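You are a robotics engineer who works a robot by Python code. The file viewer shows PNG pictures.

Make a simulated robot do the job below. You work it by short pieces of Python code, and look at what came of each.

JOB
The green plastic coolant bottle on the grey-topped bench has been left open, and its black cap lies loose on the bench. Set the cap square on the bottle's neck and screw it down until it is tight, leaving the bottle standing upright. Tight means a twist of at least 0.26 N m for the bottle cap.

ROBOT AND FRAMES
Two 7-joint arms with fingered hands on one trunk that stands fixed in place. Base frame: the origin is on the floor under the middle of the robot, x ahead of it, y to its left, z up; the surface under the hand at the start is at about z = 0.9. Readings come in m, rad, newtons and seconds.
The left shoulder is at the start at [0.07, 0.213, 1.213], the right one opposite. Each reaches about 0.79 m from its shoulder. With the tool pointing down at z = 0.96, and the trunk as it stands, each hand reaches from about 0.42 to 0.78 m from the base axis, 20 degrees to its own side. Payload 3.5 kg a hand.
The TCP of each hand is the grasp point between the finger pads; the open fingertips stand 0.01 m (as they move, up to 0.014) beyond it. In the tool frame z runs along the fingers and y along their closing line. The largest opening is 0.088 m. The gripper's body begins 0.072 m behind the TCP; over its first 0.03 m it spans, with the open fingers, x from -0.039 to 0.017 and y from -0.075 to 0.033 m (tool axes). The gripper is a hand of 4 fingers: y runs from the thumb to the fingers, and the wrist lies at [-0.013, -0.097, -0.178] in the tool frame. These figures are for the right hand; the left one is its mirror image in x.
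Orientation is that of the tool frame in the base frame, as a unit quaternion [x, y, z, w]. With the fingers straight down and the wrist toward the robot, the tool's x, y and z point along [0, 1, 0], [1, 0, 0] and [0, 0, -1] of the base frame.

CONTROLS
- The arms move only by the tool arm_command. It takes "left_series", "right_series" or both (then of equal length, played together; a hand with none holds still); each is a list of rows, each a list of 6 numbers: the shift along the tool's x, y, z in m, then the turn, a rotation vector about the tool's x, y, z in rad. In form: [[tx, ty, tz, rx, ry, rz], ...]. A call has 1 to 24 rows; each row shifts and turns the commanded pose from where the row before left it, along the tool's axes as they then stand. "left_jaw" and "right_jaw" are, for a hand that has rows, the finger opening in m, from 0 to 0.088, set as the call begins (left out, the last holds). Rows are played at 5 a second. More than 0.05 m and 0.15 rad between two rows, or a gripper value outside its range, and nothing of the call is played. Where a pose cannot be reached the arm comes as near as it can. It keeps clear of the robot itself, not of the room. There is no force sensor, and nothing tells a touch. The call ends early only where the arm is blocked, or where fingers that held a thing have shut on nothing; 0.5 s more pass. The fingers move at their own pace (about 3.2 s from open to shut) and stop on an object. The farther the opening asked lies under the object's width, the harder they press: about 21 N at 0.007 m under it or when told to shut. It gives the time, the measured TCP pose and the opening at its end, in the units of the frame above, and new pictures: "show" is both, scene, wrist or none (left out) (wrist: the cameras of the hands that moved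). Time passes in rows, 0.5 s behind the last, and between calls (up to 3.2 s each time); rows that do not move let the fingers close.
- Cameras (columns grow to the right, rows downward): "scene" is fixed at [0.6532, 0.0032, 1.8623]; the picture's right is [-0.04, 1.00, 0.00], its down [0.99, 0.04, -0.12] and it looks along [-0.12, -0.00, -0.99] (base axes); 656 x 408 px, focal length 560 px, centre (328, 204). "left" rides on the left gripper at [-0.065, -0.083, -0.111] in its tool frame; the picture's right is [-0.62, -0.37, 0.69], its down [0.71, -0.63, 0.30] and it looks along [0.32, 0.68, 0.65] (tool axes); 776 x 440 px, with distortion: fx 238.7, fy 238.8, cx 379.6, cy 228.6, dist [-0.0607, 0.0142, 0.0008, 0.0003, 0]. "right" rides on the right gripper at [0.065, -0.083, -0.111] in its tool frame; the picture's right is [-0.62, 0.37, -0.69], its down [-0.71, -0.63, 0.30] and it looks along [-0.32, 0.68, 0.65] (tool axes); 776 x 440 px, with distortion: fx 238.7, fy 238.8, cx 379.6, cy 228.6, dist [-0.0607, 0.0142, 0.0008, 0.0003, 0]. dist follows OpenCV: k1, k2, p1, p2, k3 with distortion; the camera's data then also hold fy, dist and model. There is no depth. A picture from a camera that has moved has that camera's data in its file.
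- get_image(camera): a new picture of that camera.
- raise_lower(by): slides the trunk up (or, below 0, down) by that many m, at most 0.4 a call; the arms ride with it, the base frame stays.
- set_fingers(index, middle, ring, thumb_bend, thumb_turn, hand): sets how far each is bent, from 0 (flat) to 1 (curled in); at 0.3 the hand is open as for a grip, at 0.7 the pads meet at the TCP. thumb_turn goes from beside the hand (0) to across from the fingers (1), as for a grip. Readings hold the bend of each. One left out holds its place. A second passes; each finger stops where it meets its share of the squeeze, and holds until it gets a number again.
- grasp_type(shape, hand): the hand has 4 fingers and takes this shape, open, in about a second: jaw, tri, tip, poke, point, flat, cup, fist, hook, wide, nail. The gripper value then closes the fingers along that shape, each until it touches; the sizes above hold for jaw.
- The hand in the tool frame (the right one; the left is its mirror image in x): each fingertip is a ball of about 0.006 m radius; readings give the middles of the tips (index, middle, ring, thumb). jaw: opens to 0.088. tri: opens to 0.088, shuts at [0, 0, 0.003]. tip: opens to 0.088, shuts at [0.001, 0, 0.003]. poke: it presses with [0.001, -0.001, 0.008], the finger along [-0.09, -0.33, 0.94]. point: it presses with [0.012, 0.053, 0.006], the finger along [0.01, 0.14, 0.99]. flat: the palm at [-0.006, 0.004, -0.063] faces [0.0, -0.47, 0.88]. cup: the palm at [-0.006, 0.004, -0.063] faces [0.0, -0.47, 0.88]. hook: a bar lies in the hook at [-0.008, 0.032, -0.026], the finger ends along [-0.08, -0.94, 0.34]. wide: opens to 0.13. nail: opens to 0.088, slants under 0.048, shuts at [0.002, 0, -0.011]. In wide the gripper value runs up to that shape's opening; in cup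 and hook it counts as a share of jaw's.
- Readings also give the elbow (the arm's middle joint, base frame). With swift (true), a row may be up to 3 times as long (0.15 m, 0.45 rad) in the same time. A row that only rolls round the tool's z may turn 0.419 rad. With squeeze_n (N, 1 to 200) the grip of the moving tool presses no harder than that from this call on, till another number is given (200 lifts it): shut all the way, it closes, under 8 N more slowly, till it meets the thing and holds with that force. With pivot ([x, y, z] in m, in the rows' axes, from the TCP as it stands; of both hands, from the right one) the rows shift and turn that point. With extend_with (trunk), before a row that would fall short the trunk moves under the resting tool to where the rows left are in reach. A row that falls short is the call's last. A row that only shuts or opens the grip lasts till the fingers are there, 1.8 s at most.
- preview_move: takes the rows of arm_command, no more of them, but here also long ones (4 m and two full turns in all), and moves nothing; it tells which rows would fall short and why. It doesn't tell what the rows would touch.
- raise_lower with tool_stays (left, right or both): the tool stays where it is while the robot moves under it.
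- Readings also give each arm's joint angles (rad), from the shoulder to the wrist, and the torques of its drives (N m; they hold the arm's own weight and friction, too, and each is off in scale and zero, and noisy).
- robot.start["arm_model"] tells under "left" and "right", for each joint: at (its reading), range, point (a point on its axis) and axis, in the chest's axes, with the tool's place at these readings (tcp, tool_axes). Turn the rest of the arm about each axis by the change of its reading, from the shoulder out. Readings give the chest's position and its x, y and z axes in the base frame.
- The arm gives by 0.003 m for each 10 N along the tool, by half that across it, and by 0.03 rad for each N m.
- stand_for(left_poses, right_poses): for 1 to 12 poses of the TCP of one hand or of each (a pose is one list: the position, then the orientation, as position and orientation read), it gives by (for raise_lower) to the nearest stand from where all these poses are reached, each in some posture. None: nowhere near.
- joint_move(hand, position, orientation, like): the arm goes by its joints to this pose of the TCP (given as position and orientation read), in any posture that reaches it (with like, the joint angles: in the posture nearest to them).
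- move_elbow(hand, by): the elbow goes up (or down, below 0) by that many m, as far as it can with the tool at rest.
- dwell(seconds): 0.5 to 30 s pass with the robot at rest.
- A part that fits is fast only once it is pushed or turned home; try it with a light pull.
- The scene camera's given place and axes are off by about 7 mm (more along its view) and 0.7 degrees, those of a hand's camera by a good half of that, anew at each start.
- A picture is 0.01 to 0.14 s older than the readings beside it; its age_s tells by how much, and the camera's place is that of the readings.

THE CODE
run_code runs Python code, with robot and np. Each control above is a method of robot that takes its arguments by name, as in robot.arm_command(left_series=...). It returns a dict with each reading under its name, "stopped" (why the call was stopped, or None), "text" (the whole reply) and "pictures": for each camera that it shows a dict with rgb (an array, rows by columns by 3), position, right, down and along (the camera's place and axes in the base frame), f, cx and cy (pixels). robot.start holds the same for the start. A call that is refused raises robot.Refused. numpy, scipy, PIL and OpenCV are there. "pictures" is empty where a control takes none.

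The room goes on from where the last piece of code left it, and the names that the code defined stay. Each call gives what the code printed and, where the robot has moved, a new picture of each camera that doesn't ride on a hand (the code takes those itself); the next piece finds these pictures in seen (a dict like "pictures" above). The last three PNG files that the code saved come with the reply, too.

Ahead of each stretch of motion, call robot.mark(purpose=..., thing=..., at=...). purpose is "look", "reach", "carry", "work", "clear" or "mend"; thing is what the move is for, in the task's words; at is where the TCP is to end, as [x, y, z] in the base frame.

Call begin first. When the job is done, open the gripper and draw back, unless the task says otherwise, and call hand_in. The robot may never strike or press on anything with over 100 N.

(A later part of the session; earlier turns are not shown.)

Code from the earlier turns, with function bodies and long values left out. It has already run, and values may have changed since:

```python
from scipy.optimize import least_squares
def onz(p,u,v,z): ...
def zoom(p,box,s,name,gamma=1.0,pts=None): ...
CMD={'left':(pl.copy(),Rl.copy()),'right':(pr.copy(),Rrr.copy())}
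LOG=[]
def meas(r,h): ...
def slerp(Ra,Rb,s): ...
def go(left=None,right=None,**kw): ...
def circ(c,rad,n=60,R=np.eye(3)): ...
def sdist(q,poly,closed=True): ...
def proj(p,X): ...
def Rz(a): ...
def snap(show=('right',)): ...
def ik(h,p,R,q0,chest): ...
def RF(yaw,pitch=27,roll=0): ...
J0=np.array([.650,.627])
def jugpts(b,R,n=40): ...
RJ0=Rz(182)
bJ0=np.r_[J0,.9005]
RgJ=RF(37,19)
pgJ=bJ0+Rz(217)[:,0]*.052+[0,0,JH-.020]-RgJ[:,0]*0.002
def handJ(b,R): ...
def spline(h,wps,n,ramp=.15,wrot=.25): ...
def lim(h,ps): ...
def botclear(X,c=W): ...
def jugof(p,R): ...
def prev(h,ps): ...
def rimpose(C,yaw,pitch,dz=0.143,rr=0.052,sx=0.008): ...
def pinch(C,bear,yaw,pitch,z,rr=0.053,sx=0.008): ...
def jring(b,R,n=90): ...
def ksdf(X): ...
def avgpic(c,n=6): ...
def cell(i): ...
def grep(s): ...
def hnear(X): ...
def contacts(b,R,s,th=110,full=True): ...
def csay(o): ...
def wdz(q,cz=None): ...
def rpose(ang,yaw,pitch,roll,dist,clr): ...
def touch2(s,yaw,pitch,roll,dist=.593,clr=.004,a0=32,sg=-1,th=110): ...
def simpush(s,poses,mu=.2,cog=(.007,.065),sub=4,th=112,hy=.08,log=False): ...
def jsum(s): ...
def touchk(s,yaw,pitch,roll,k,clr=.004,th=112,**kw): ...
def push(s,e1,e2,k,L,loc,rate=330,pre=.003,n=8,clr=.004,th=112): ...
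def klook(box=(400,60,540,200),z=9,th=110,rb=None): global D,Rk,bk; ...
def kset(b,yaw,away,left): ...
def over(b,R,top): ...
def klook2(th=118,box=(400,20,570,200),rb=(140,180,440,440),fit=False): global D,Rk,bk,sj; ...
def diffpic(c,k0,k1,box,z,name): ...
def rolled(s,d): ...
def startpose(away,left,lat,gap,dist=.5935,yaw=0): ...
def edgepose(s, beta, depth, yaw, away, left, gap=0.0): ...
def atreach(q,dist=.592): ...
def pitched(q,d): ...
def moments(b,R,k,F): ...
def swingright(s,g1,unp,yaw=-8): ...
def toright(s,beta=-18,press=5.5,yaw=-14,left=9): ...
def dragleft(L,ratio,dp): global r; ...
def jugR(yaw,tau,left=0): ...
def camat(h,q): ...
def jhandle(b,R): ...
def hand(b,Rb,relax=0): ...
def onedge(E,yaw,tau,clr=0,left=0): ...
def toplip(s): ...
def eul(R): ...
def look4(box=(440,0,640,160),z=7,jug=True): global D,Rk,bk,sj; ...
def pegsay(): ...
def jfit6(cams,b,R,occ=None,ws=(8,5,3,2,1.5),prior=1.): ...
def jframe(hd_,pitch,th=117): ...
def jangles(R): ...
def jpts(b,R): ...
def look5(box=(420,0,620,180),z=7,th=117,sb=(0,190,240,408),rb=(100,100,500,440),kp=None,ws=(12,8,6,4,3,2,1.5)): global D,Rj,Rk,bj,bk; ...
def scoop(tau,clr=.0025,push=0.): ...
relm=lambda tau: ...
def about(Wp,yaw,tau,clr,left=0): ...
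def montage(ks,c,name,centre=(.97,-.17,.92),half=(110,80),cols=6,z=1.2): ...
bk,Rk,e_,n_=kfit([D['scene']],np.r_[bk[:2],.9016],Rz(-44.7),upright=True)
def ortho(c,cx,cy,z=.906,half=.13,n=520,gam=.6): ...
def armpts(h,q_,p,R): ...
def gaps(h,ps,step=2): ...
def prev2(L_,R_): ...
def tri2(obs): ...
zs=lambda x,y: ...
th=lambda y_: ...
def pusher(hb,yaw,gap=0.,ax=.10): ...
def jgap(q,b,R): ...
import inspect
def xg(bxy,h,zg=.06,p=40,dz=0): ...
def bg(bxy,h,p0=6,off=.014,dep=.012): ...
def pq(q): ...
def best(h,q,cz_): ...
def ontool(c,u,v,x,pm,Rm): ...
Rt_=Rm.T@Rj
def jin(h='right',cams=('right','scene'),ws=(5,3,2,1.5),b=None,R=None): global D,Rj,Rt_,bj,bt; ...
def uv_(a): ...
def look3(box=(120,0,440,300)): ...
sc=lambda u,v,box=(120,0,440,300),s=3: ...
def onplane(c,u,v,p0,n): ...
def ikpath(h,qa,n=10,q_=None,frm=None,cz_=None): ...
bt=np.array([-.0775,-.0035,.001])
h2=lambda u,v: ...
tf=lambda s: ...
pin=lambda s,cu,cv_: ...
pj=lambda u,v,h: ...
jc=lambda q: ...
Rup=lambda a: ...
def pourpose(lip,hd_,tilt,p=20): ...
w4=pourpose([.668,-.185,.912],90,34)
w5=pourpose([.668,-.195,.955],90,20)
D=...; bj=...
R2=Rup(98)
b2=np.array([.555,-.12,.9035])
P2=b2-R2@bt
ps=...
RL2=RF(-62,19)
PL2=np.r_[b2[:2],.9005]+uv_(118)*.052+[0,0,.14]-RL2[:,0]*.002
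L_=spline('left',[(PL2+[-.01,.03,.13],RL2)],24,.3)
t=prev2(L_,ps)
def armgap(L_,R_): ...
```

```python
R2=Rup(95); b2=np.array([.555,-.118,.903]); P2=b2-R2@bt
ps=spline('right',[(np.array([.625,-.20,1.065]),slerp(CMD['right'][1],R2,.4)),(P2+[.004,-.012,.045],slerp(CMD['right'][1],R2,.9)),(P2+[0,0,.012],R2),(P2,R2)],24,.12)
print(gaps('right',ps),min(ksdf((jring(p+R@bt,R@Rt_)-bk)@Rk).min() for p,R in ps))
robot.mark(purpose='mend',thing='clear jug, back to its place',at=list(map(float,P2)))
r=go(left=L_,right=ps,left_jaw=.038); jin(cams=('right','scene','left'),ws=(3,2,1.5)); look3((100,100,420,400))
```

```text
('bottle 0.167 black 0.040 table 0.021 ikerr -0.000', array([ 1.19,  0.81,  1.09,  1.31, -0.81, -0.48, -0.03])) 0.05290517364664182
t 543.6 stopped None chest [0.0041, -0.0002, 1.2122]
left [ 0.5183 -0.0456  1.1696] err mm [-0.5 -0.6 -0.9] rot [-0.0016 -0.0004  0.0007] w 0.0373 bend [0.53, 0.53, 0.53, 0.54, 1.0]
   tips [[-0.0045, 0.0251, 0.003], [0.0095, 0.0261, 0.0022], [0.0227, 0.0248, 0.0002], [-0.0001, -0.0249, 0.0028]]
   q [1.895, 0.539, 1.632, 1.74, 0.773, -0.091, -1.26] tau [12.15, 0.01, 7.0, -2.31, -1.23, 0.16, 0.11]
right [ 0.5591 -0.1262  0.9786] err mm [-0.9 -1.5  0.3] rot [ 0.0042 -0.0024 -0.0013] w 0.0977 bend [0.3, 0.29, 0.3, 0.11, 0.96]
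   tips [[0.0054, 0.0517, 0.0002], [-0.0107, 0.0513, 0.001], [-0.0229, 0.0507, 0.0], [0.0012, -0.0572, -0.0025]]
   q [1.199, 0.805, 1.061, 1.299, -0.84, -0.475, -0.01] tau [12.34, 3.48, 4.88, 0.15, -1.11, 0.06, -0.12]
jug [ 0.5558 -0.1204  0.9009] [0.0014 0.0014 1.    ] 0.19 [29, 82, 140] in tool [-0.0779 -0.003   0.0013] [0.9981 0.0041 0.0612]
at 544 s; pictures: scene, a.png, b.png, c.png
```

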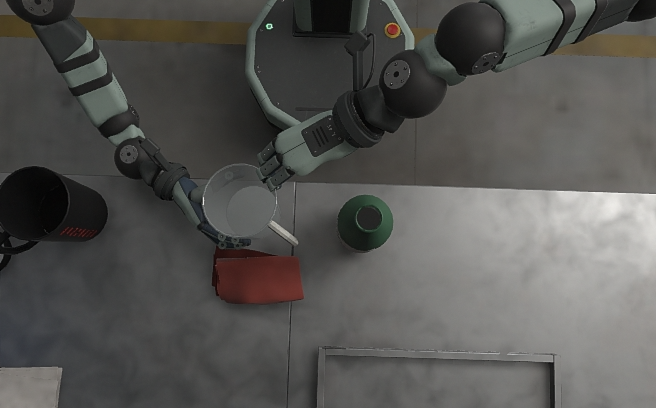

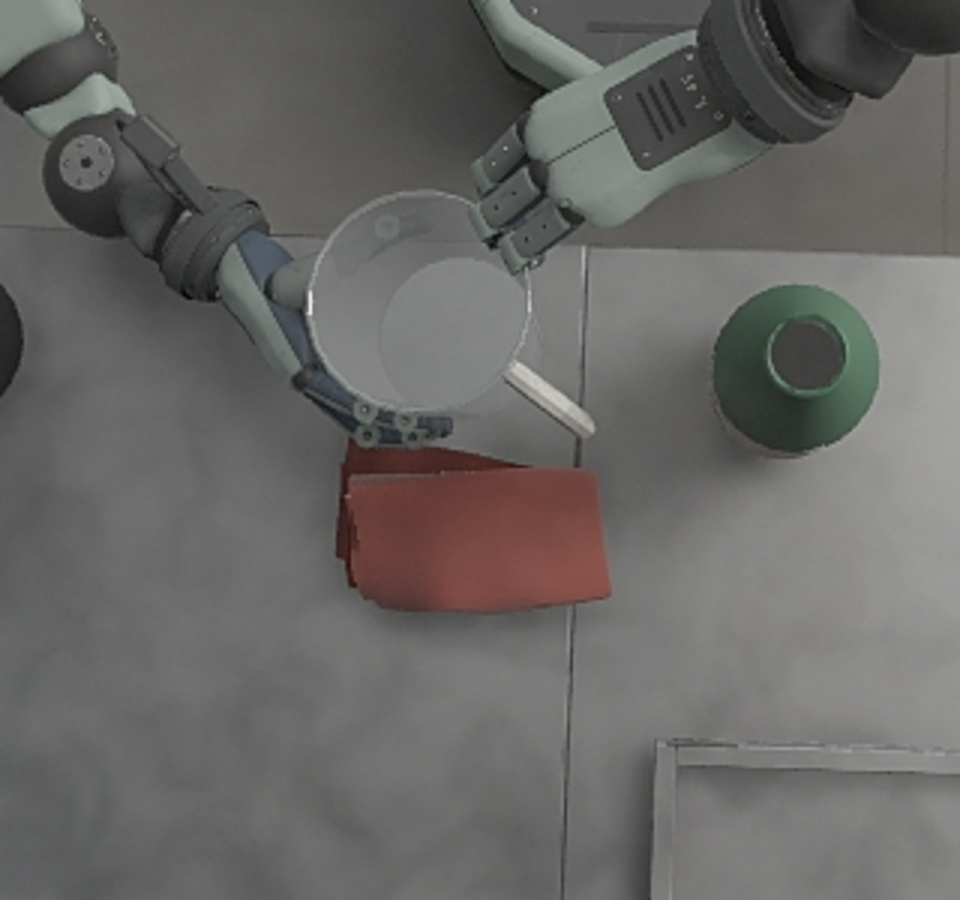

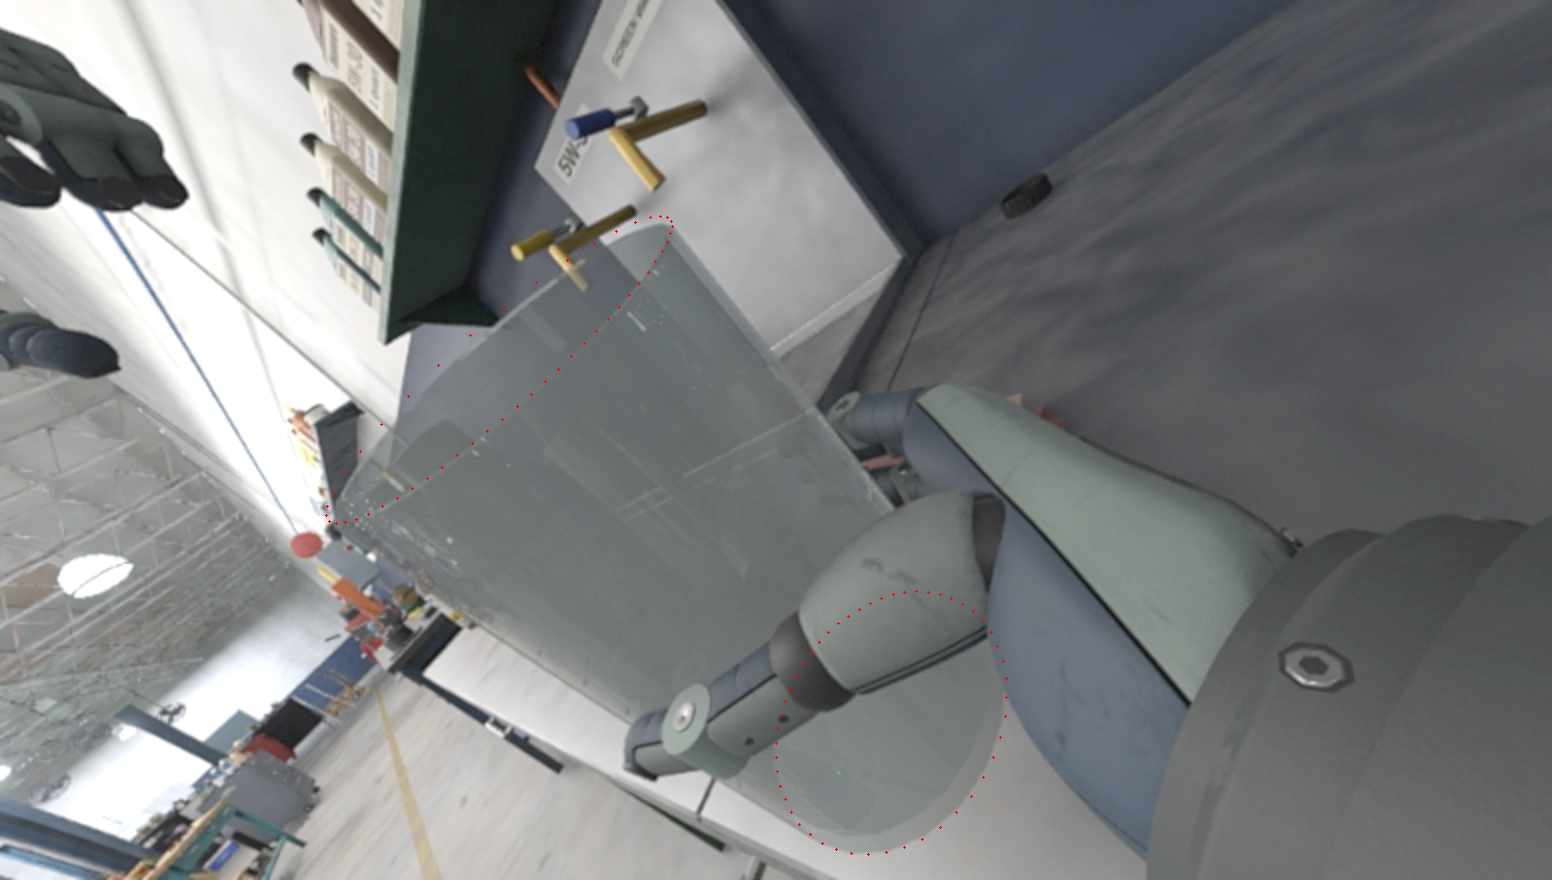

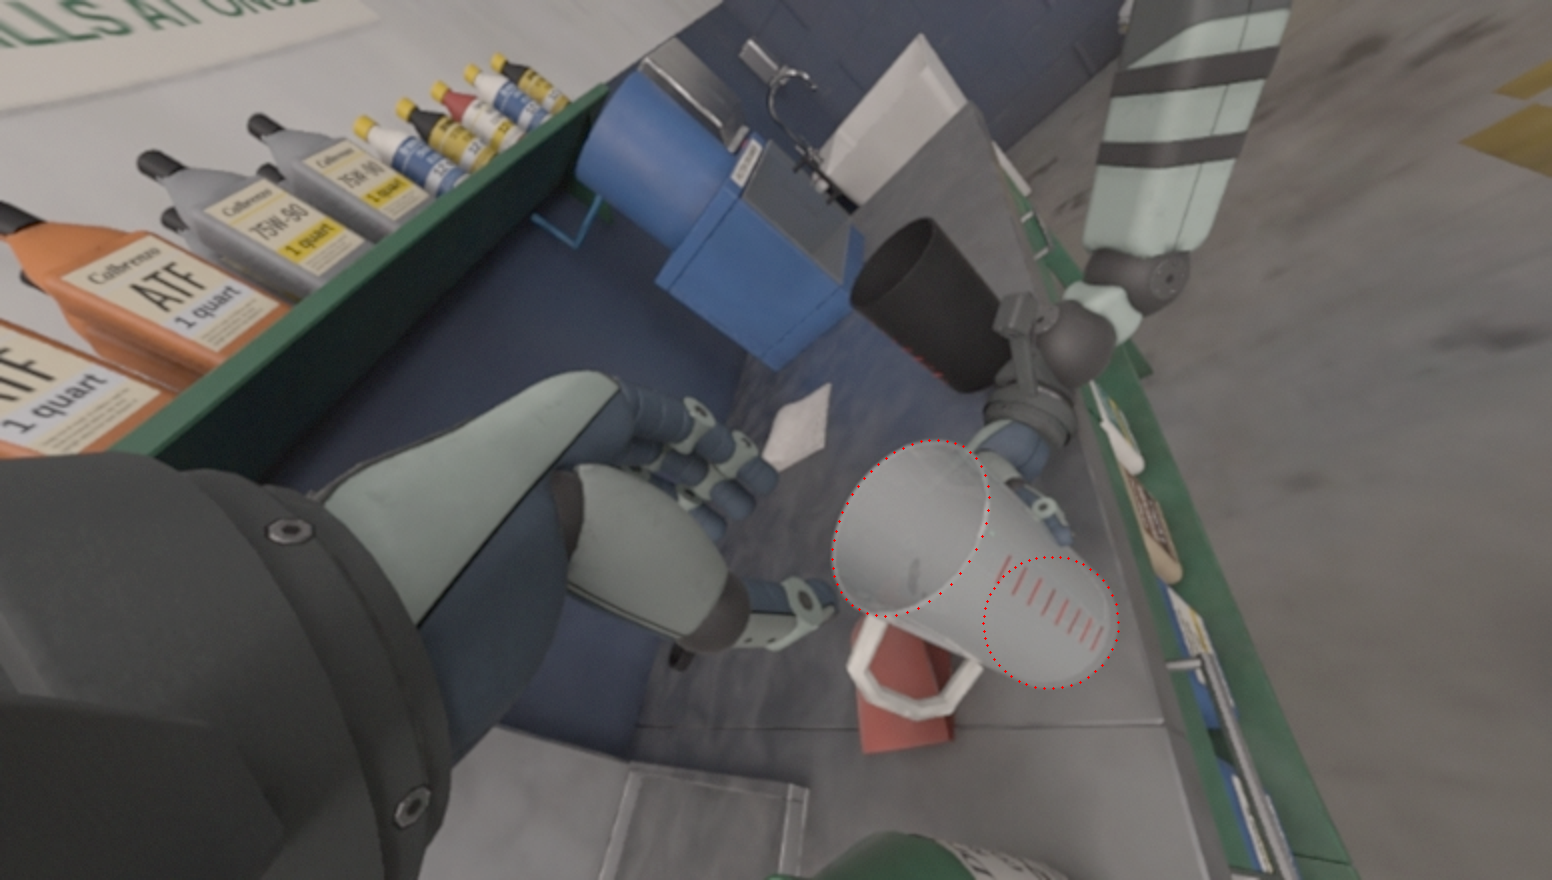

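```python
q,e=tri2([(D['left'],h2(880,697)),(D['scene'],sc(578,422,(100,100,420,400)))]); print(q,e)
hh=[onz(D['scene'],*sc(u,v,(100,100,420,400)),z)[:2]-bj[:2] for (u,v,z) in ((512,371,1.041),(588,432,.975))]; print([np.degrees(np.arctan2(a[1],a[0])) for a in hh],np.degrees(np.arctan2(*(q-bj)[1::-1])))
HA=float(np.mean([np.degrees(np.arctan2(a[1],a[0])) for a in hh])); b3=np.r_[bj[:2],.9005]
PL2=b3+uv_(118)*.052+[0,0,.14]-RL2[:,0]*.002
L_=spline('left',[(PL2+[0,0,.05],RL2),(PL2,RL2)],9,.25); R_=spline('right',[(CMD['right'][0]-.006*CMD['right'][1][:,2]+[0,0,.001],CMD['right'][1])],9,.3)
print(gaps('left',L_),armgap(L_,R_)); t=prev2(L_,R_); print(t[:40])
robot.mark(purpose='mend',thing='clear jug, back to its place',at=list(map(float,PL2)))
r=go(left=L_[:5],right=[CMD['right']]*5,right_jaw=.13); r=go(left=L_[5:],right=R_[2::2])
SHOW=['left']
r=go(left=[CMD['left']],left_jaw=0.0,squeeze_n=15)
HJ=(Rz(HA).T@(PL2-b3),Rz(HA).T@RL2)
r=go(left=spline('left',[(PL2+[0,.003,.025],RL2)],4,.3))
D=snap(()); bj,Rj=jugof(*meas(r,'left')); look3((100,100,420,400))
```

```text
[ 0.6096 -0.0432  1.0107] [np.float64(0.9), np.float64(0.9)]
[np.float64(55.047990394815955), np.float64(54.53001532471174)] 55.14081216639353
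('bottle 0.049 black 0.268 table 0.166 ikerr -0.000', array([ 1.64,  0.46,  1.5 ,  1.71,  0.56,  0.1 , -1.43])) 0.003
every row is in reach
left fingertips at
t 545.6 stopped None chest [0.0044, -0.001, 1.2127]
left [ 0.5294 -0.0753  1.0981] err mm [-0.1 -0.2 -0.2] rot [0.0002 0.0004 0.0027] w 0.0373 bend [0.53, 0.53, 0.53, 0.54, 1.0]
   tips [[-0.0045, 0.0251, 0.003], [0.0095, 0.0261, 0.0022], [0.0227, 0.0248, 0.0002], [-0.0001, -0.0249, 0.0028]]
   q [1.744, 0.461, 1.573, 1.703, 0.667, 0.04, -1.349] tau [13.49, 0.18, 7.13, -1.68, -1.3, 0.06, 0.05]
right [ 0.5604 -0.1254  0.9771] err mm [ 0.4 -0.7 -1.2] rot [ 0.0042 -0.0024 -0.0013] w 0.1296 bend [0.13, 0.15, 0.12, 0.0, 1.0]
   tips [[0.0053, 0.0706, -0.0116], [-0.0097, 0.0708, -0.0112], [-0.0223, 0.0708, -0.0134], [0.0, -0.0708, -0.0127]]
   q [1.196, 0.801, 1.061, 1.295, -0.84, -0.473, -0.01] tau [12.7, 2.73, 5.15, 0.13, -1.25, 0.1, -0.08]
t 546.8 stopped None chest [0.0045, -0.0009, 1.2127]
left [ 0.5298 -0.0752  1.0393] err mm [ 0.2  0.3 -1.2] rot [0.0016 0.0028 0.0025] w 0.0373 bend [0.53, 0.53, 0.53, 0.54, 1.0]
   tips [[-0.0045, 0.0251, 0.003], [0.0095, 0.0261, 0.0022], [0.0227, 0.0248, 0.0002], [-0.0001, -0.0249, 0.0028]]
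   q [1.642, 0.463, 1.492, 1.71, 0.548, 0.108, -1.431] tau [13.08, -0.13, 7.36, -1.03, -1.34, 0.01, 0.07]
right [ 0.5617 -0.1316  0.9778] err mm [ 1.2 -0.9 -1.2] rot [ 0.0042 -0.0024 -0.0013] w 0.1296 bend [0.13, 0.15, 0.12, 0.0, 1.0]
   tips [[0.0053, 0.0706, -0.0116], [-0.0097, 0.0708, -0.0112], [-0.0223, 0.0708, -0.0134], [0.0, -0.0708, -0.0127]]
   q [1.194, 0.808, 1.065, 1.283, -0.845, -0.487, 0.0] tau [11.62, 2.62, 5.47, -0.21, -1.26, 0.04, -0.04]
t 548.9 stopped None chest [0.0046, -0.0009, 1.2127]
left [ 0.5297 -0.0751  1.039 ] err mm [ 0.1  0.4 -1.5] rot [0.0016 0.0028 0.0025] w 0.0001 bend [0.68, 0.7, 0.7, 0.7, 1.0]
   tips [[-0.0047, 0.0079, 0.0036], [0.0093, 0.0047, 0.0025], [0.0227, 0.0073, 0.0], [-0.0009, -0.0043, 0.0018]]
   q [1.642, 0.463, 1.492, 1.71, 0.55, 0.108, -1.431] tau [13.59, -0.69, 7.84, -0.78, -1.44, 0.11, 0.13]
t 550.0 stopped None chest [0.0035, -0.0007, 1.2124]
left [ 0.5292 -0.0729  1.064 ] err mm [-0.4 -0.4 -1.5] rot [0.0012 0.0044 0.0002] w 0.0005 bend [0.69, 0.71, 0.7, 0.71, 1.0]
   tips [[-0.0047, 0.0079, 0.0036], [0.0093, 0.0047, 0.0025], [0.0227, 0.0073, 0.0], [-0.0009, -0.0043, 0.0018]]
   q [1.682, 0.471, 1.534, 1.716, 0.607, 0.077, -1.398] tau [13.93, 0.08, 8.06, -1.44, -1.44, 0.04, 0.11]
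at 550 s; pictures: scene, a.png, b.png, c.png
```

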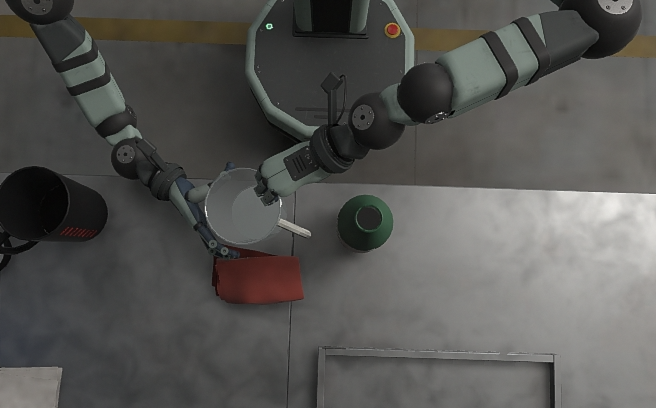

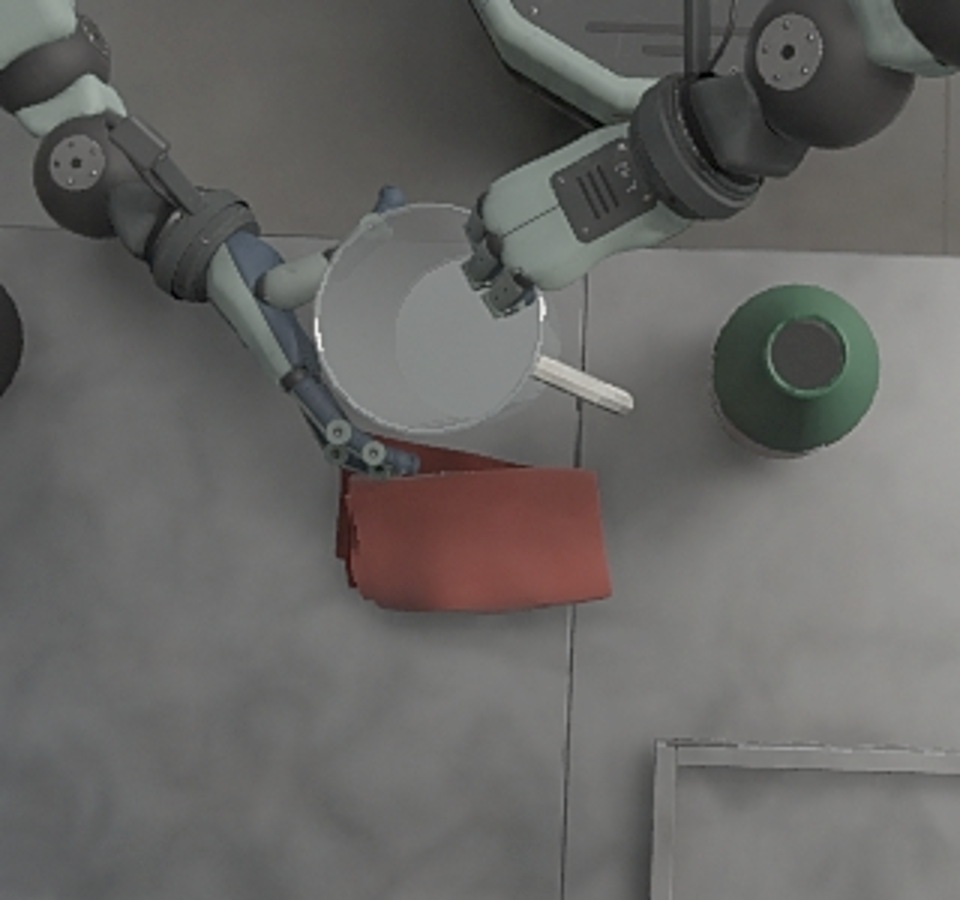

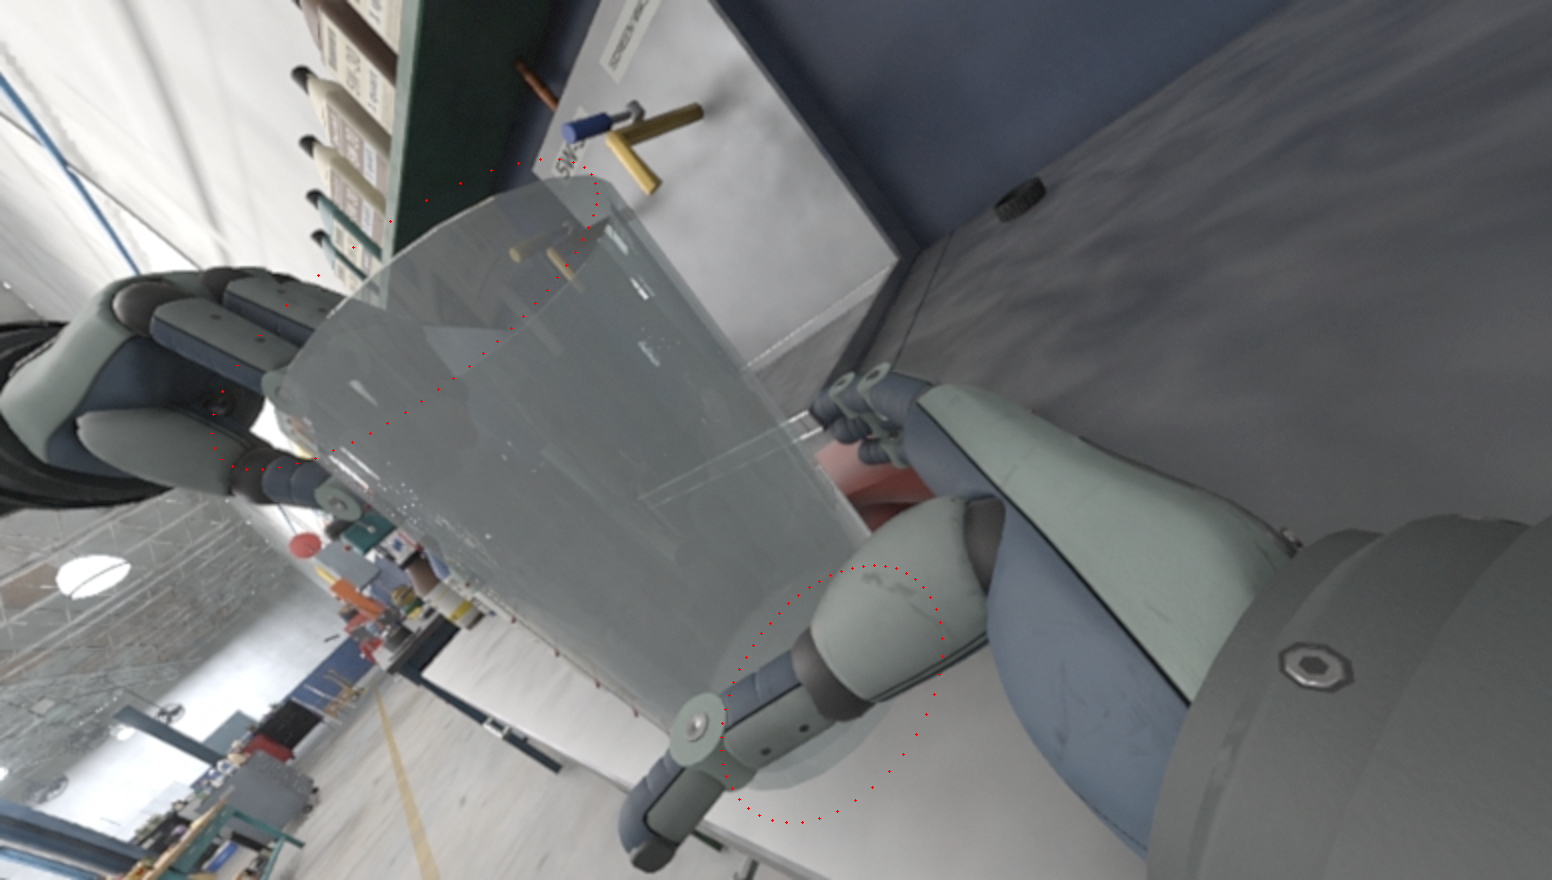

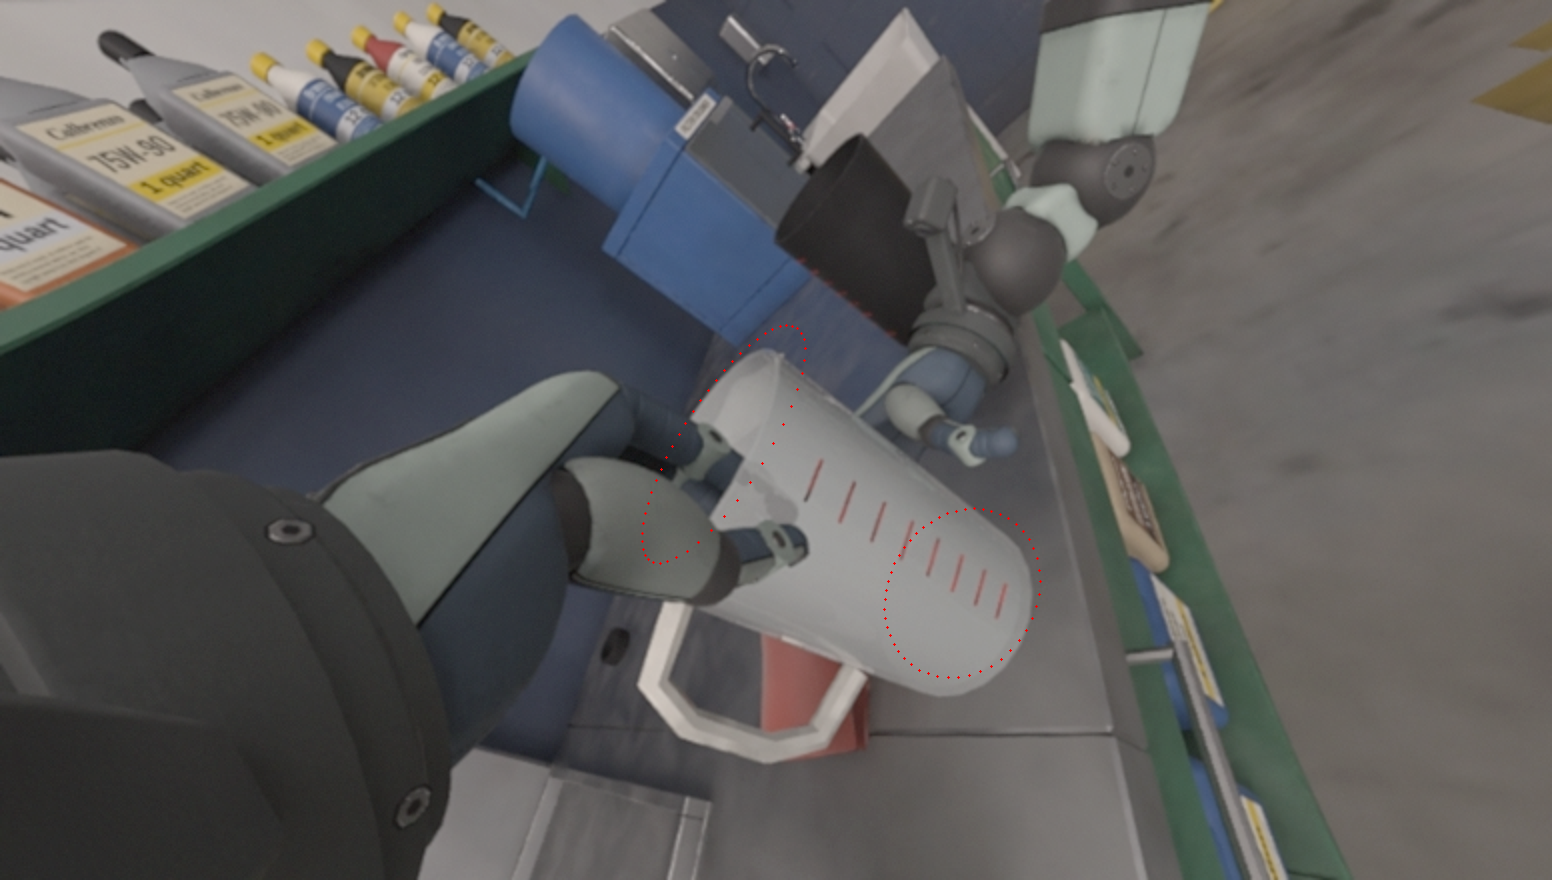

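```python
bj,Rj,res,nn=jfit6([D['left'],D['scene'],D['right']],bj+[.01,.006,0],Rj); print(bj,Rj[:,2],res,nn)
a_,b_=[onz(D['scene'],*sc(u,v,(100,100,420,400)),z+.023) for (u,v,z) in ((538,366,1.041),(628,405,.975))]; HA=np.degrees(np.arctan2(*(b_-a_)[1::-1])); print(HA)
x_=uv_(HA)-Rj[:,2]*(uv_(HA)@Rj[:,2]); x_/=np.linalg.norm(x_); Rj=np.array([x_,np.cross(Rj[:,2],x_),Rj[:,2]]).T
p,R=meas(LOG[-1],'left'); HJ=(Rj.T@(p-bj),Rj.T@R); print(HJ[0])
wp=[handJ(bj+[.012,.005,.075],Rj),handJ(np.array([.665,-.075,1.03]),Rz(70)),handJ(np.array([.745,.06,1.03]),Rz(98)),handJ(np.array([.72,.3,1.02]),Rz(140)),handJ(bJ0+[.005,-.03,.06],Rz(178)),handJ(bJ0+[0,0,.02],RJ0)]
A1=spline('left',wp,24,.12); print(lim('left',A1),min(botclear(jugpts(*jugof(*x))) for x in A1),gaps('left',A1),eul(A1[-1][1])); print(prev('left',A1))
zoom(D['left'],(0,0,776,440),2,'c.png',0.7,proj(D['left'],jugpts(bj,Rj)))
```

```text
[ 0.5585 -0.1092  0.9236] [ 0.0502 -0.0154  0.9986] 0.35 [121, 92, 42]
72.66585489045873
[0.0259 0.0461 0.1382]
(np.float64(0.047), np.float64(0.183)) 0.042793645039804054 ('bottle 0.065 black 0.276 table 0.184 ikerr -0.000', array([ 1.82,  1.03,  1.26,  1.11,  0.86,  0.62, -0.88])) [47.4 21.   1.9]
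every row is in reach
at 550 s; pictures: scene, c.png
```

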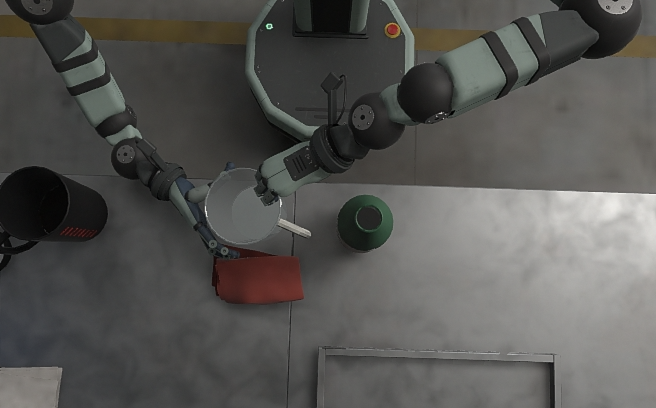

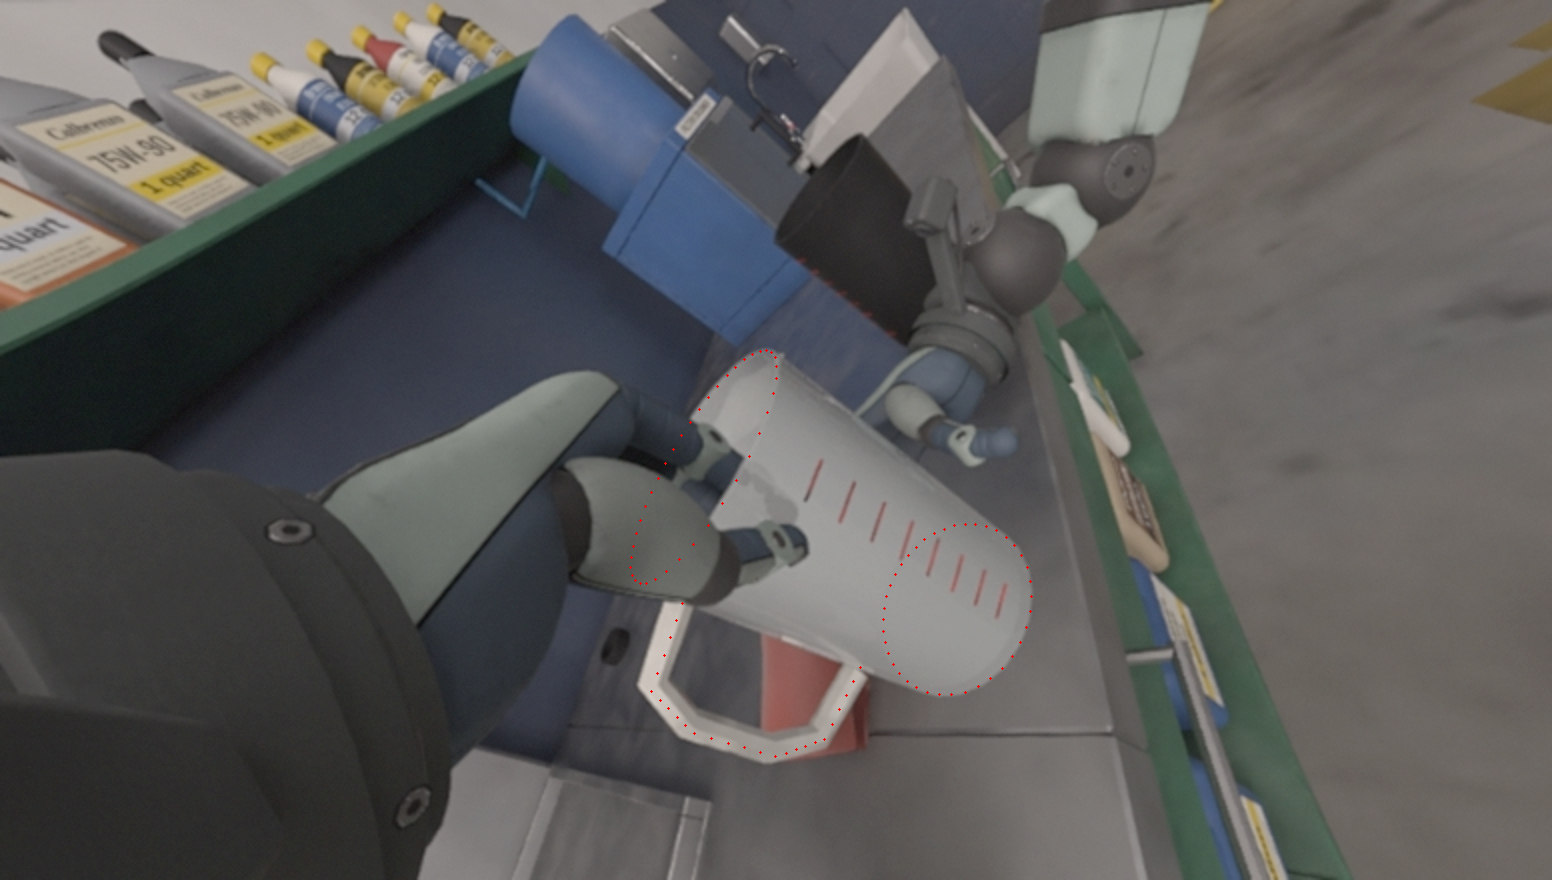

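```python
robot.mark(purpose='mend',thing='clear jug, back to its place',at=list(map(float,handJ(bJ0,RJ0)[0])))
A1=spline('left',wp[:3],14,.2); print(lim('left',A1),min(botclear(jugpts(*jugof(*x))) for x in A1))
r=go(left=A1)
if not r['stopped']:
    A2=spline('left',wp[3:],20,.15)
    R_=spline('right',[(np.array([.56,-.13,1.02]),slerp(CMD['right'][1],RF(5,35),.35)),(np.array([.60,-.16,1.01]),RF(5,35))],20,.2)
    print(lim('left',A2),lim('right',R_),min(botclear(jugpts(*jugof(*x))) for x in A2),gaps('right',R_)); t=prev2(A2,R_); print(t[:50])
    if t.startswith('every'):
        SHOW=['left','right']; r=go(left=A2,right=R_); D=snap(()); bj,Rj=jugof(*meas(r,'left'))
        zoom(D['left'],(0,0,776,440),2,'c.png',0.7,proj(D['left'],jugpts(bj,Rj))); zoom(D['right'],(0,0,776,440),2,'b.png',0.7)
```

```text
(np.float64(0.033), np.float64(0.13)) 0.04264532050316442
t 553.8 stopped None chest [0.0045, -0.0001, 1.2123]
left [0.6966 0.0782 1.1676] err mm [ 0.9 -1.  -0.6] rot [ 0.0046 -0.0005  0.0027] w 0.0005 bend [0.69, 0.71, 0.7, 0.7, 1.0]
   tips [[-0.0031, 0.0075, 0.0027], [0.0093, 0.0047, 0.0025], [0.0227, 0.0073, 0.0], [-0.0009, -0.0043, 0.0018]]
   q [1.878, 0.478, 1.501, 1.157, 0.733, -0.084, -1.412] tau [15.43, -1.2, 6.94, -1.5, -1.62, 0.26, 0.13]
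(np.float64(0.034), np.float64(0.123)) (np.float64(0.009), np.float64(0.111)) 0.077327581392331 ('bottle 0.146 black 0.048 table 0.025 ikerr -0.000', array([ 1.93,  0.73,  0.75,  2.01, -0.01,  0.99, -1.03]))
every row is in reach
left fingertips at the last 
t 558.9 stopped None chest [0.0042, 0.0015, 1.2103]
left [0.6238 0.5799 1.0578] err mm [-1.9 -0.1 -0.9] rot [-0.0028  0.0015  0.0049] w 0.0 bend [0.7, 0.7, 0.7, 0.7, 1.0]
   tips [[-0.0031, 0.0075, 0.0027], [0.0094, 0.0042, 0.0032], [0.0227, 0.0064, 0.0004], [0.0, -0.0044, 0.0023]]
   q [1.815, 1.04, 1.288, 1.127, 0.869, 0.637, -0.873] tau [12.61, -3.18, 6.39, -1.26, -1.07, 0.57, 0.11]
right [ 0.599  -0.1602  1.0073] err mm [-1.  -0.2 -2.7] rot [-0.001   0.0027 -0.0045] w 0.1296 bend [0.13, 0.15, 0.12, 0.0, 1.0]
   tips [[0.0053, 0.0706, -0.0116], [-0.0097, 0.0708, -0.0112], [-0.0223, 0.0708, -0.0134], [0.0, -0.0708, -0.0127]]
   q [1.925, 0.738, 0.745, 2.011, -0.023, 0.993, -1.04] tau [12.52, -0.09, 5.93, -1.17, -0.8, 0.31, 0.06]
at 559 s; pictures: scene, c.png, b.png
```

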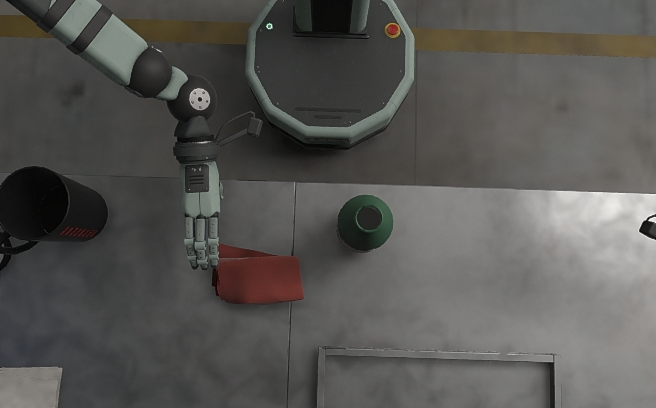

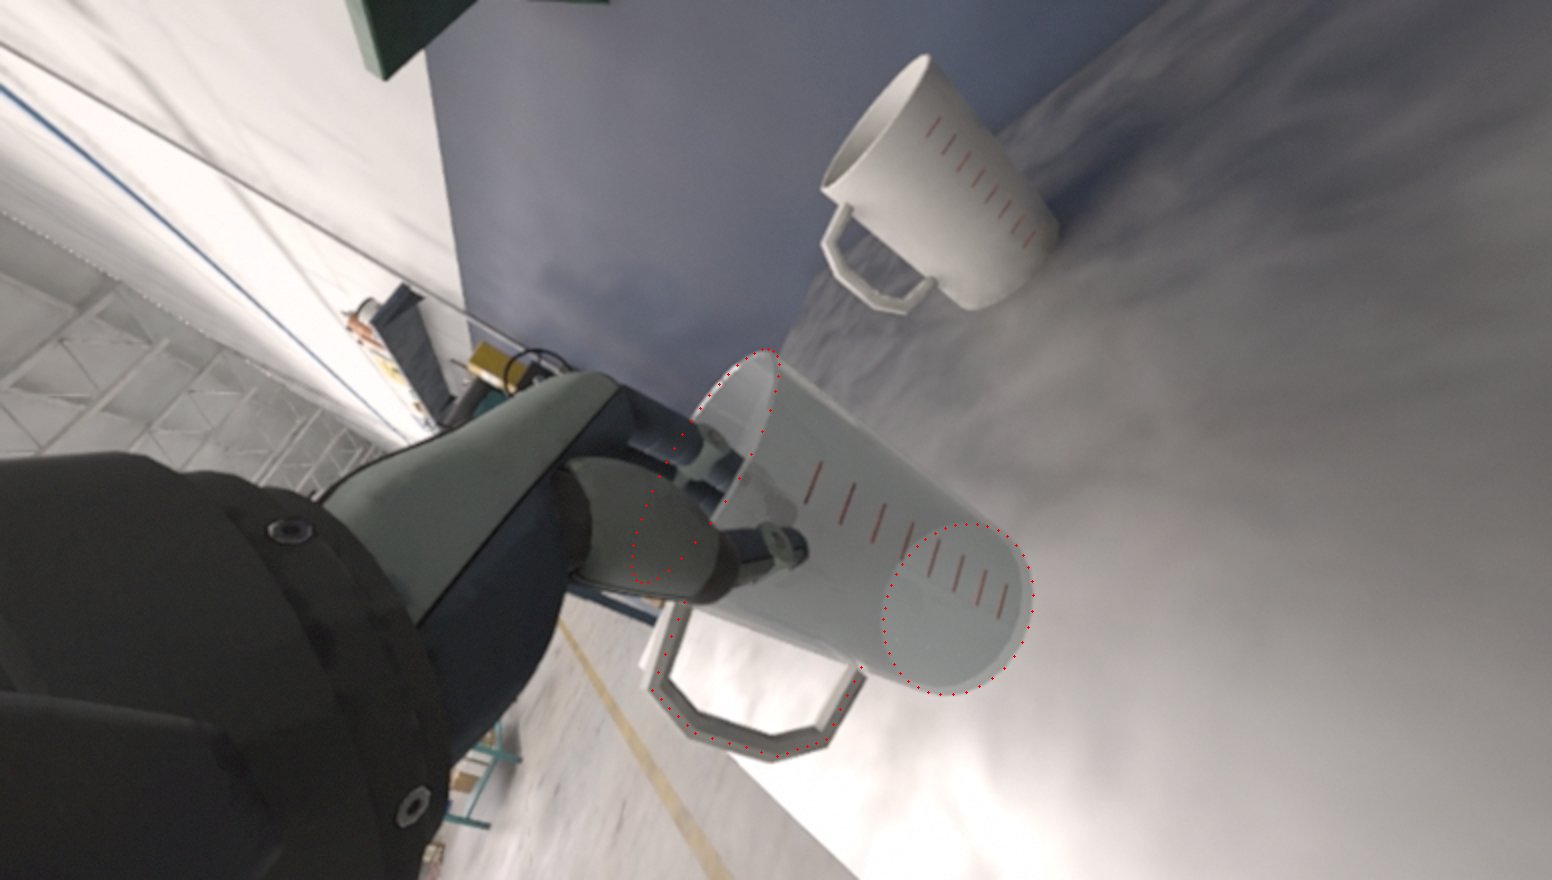

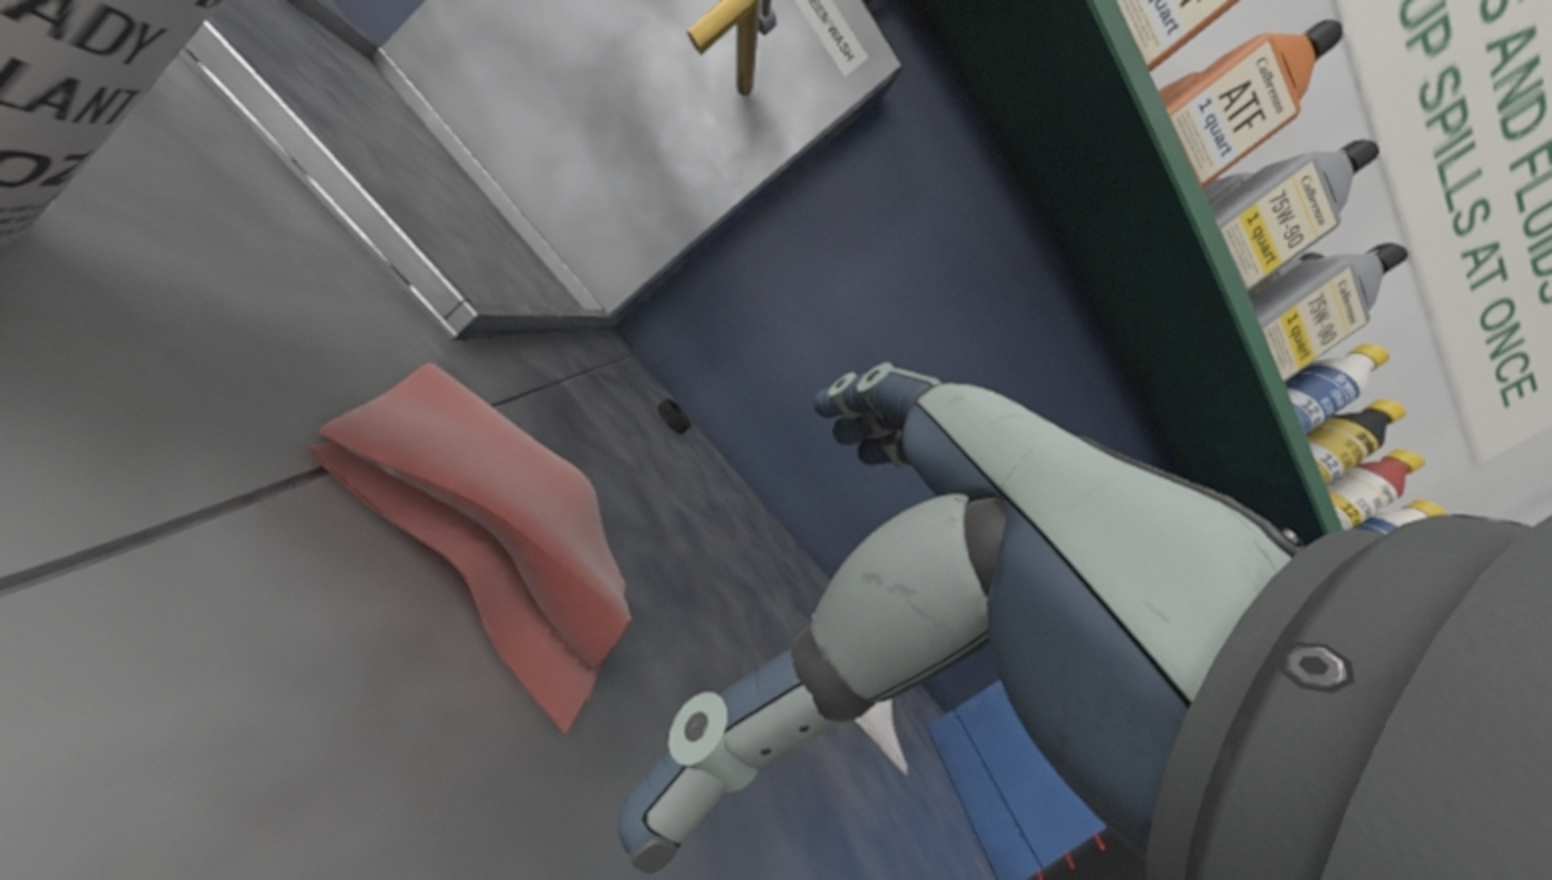

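```python
top=np.array([h2(*q) for q in [(925,56),(822,188),(832,156),(865,107),(900,70),(921,85),(895,130),(860,170)]]); bot=np.array([h2(*q) for q in [(1058,232),(1050,258),(1025,285),(995,305),(970,309)]])
s=least_squares(lambda x:np.r_[sdist(top,proj(D['left'],circ([x[0],x[1],.9005+x[2]],x[3]))),sdist(bot,proj(D['left'],circ([x[0],x[1],.9005],x[4])))],[.9,.7,.156,.054,.047]);print(s.x,np.round(s.fun,1),np.hypot(s.x[0]-.07,s.x[1]-.213))
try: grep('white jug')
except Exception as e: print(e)
zoom(avgpic('right'),(140,170,330,380),6,'b.png',0.8); zoom(avgpic('scene'),(200,230,320,320),10,'a.png',0.7)
```

```text
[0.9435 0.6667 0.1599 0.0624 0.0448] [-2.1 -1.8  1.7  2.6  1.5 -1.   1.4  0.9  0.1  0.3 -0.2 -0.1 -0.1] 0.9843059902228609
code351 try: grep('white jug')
at 559 s; pictures: b.png, a.png
```

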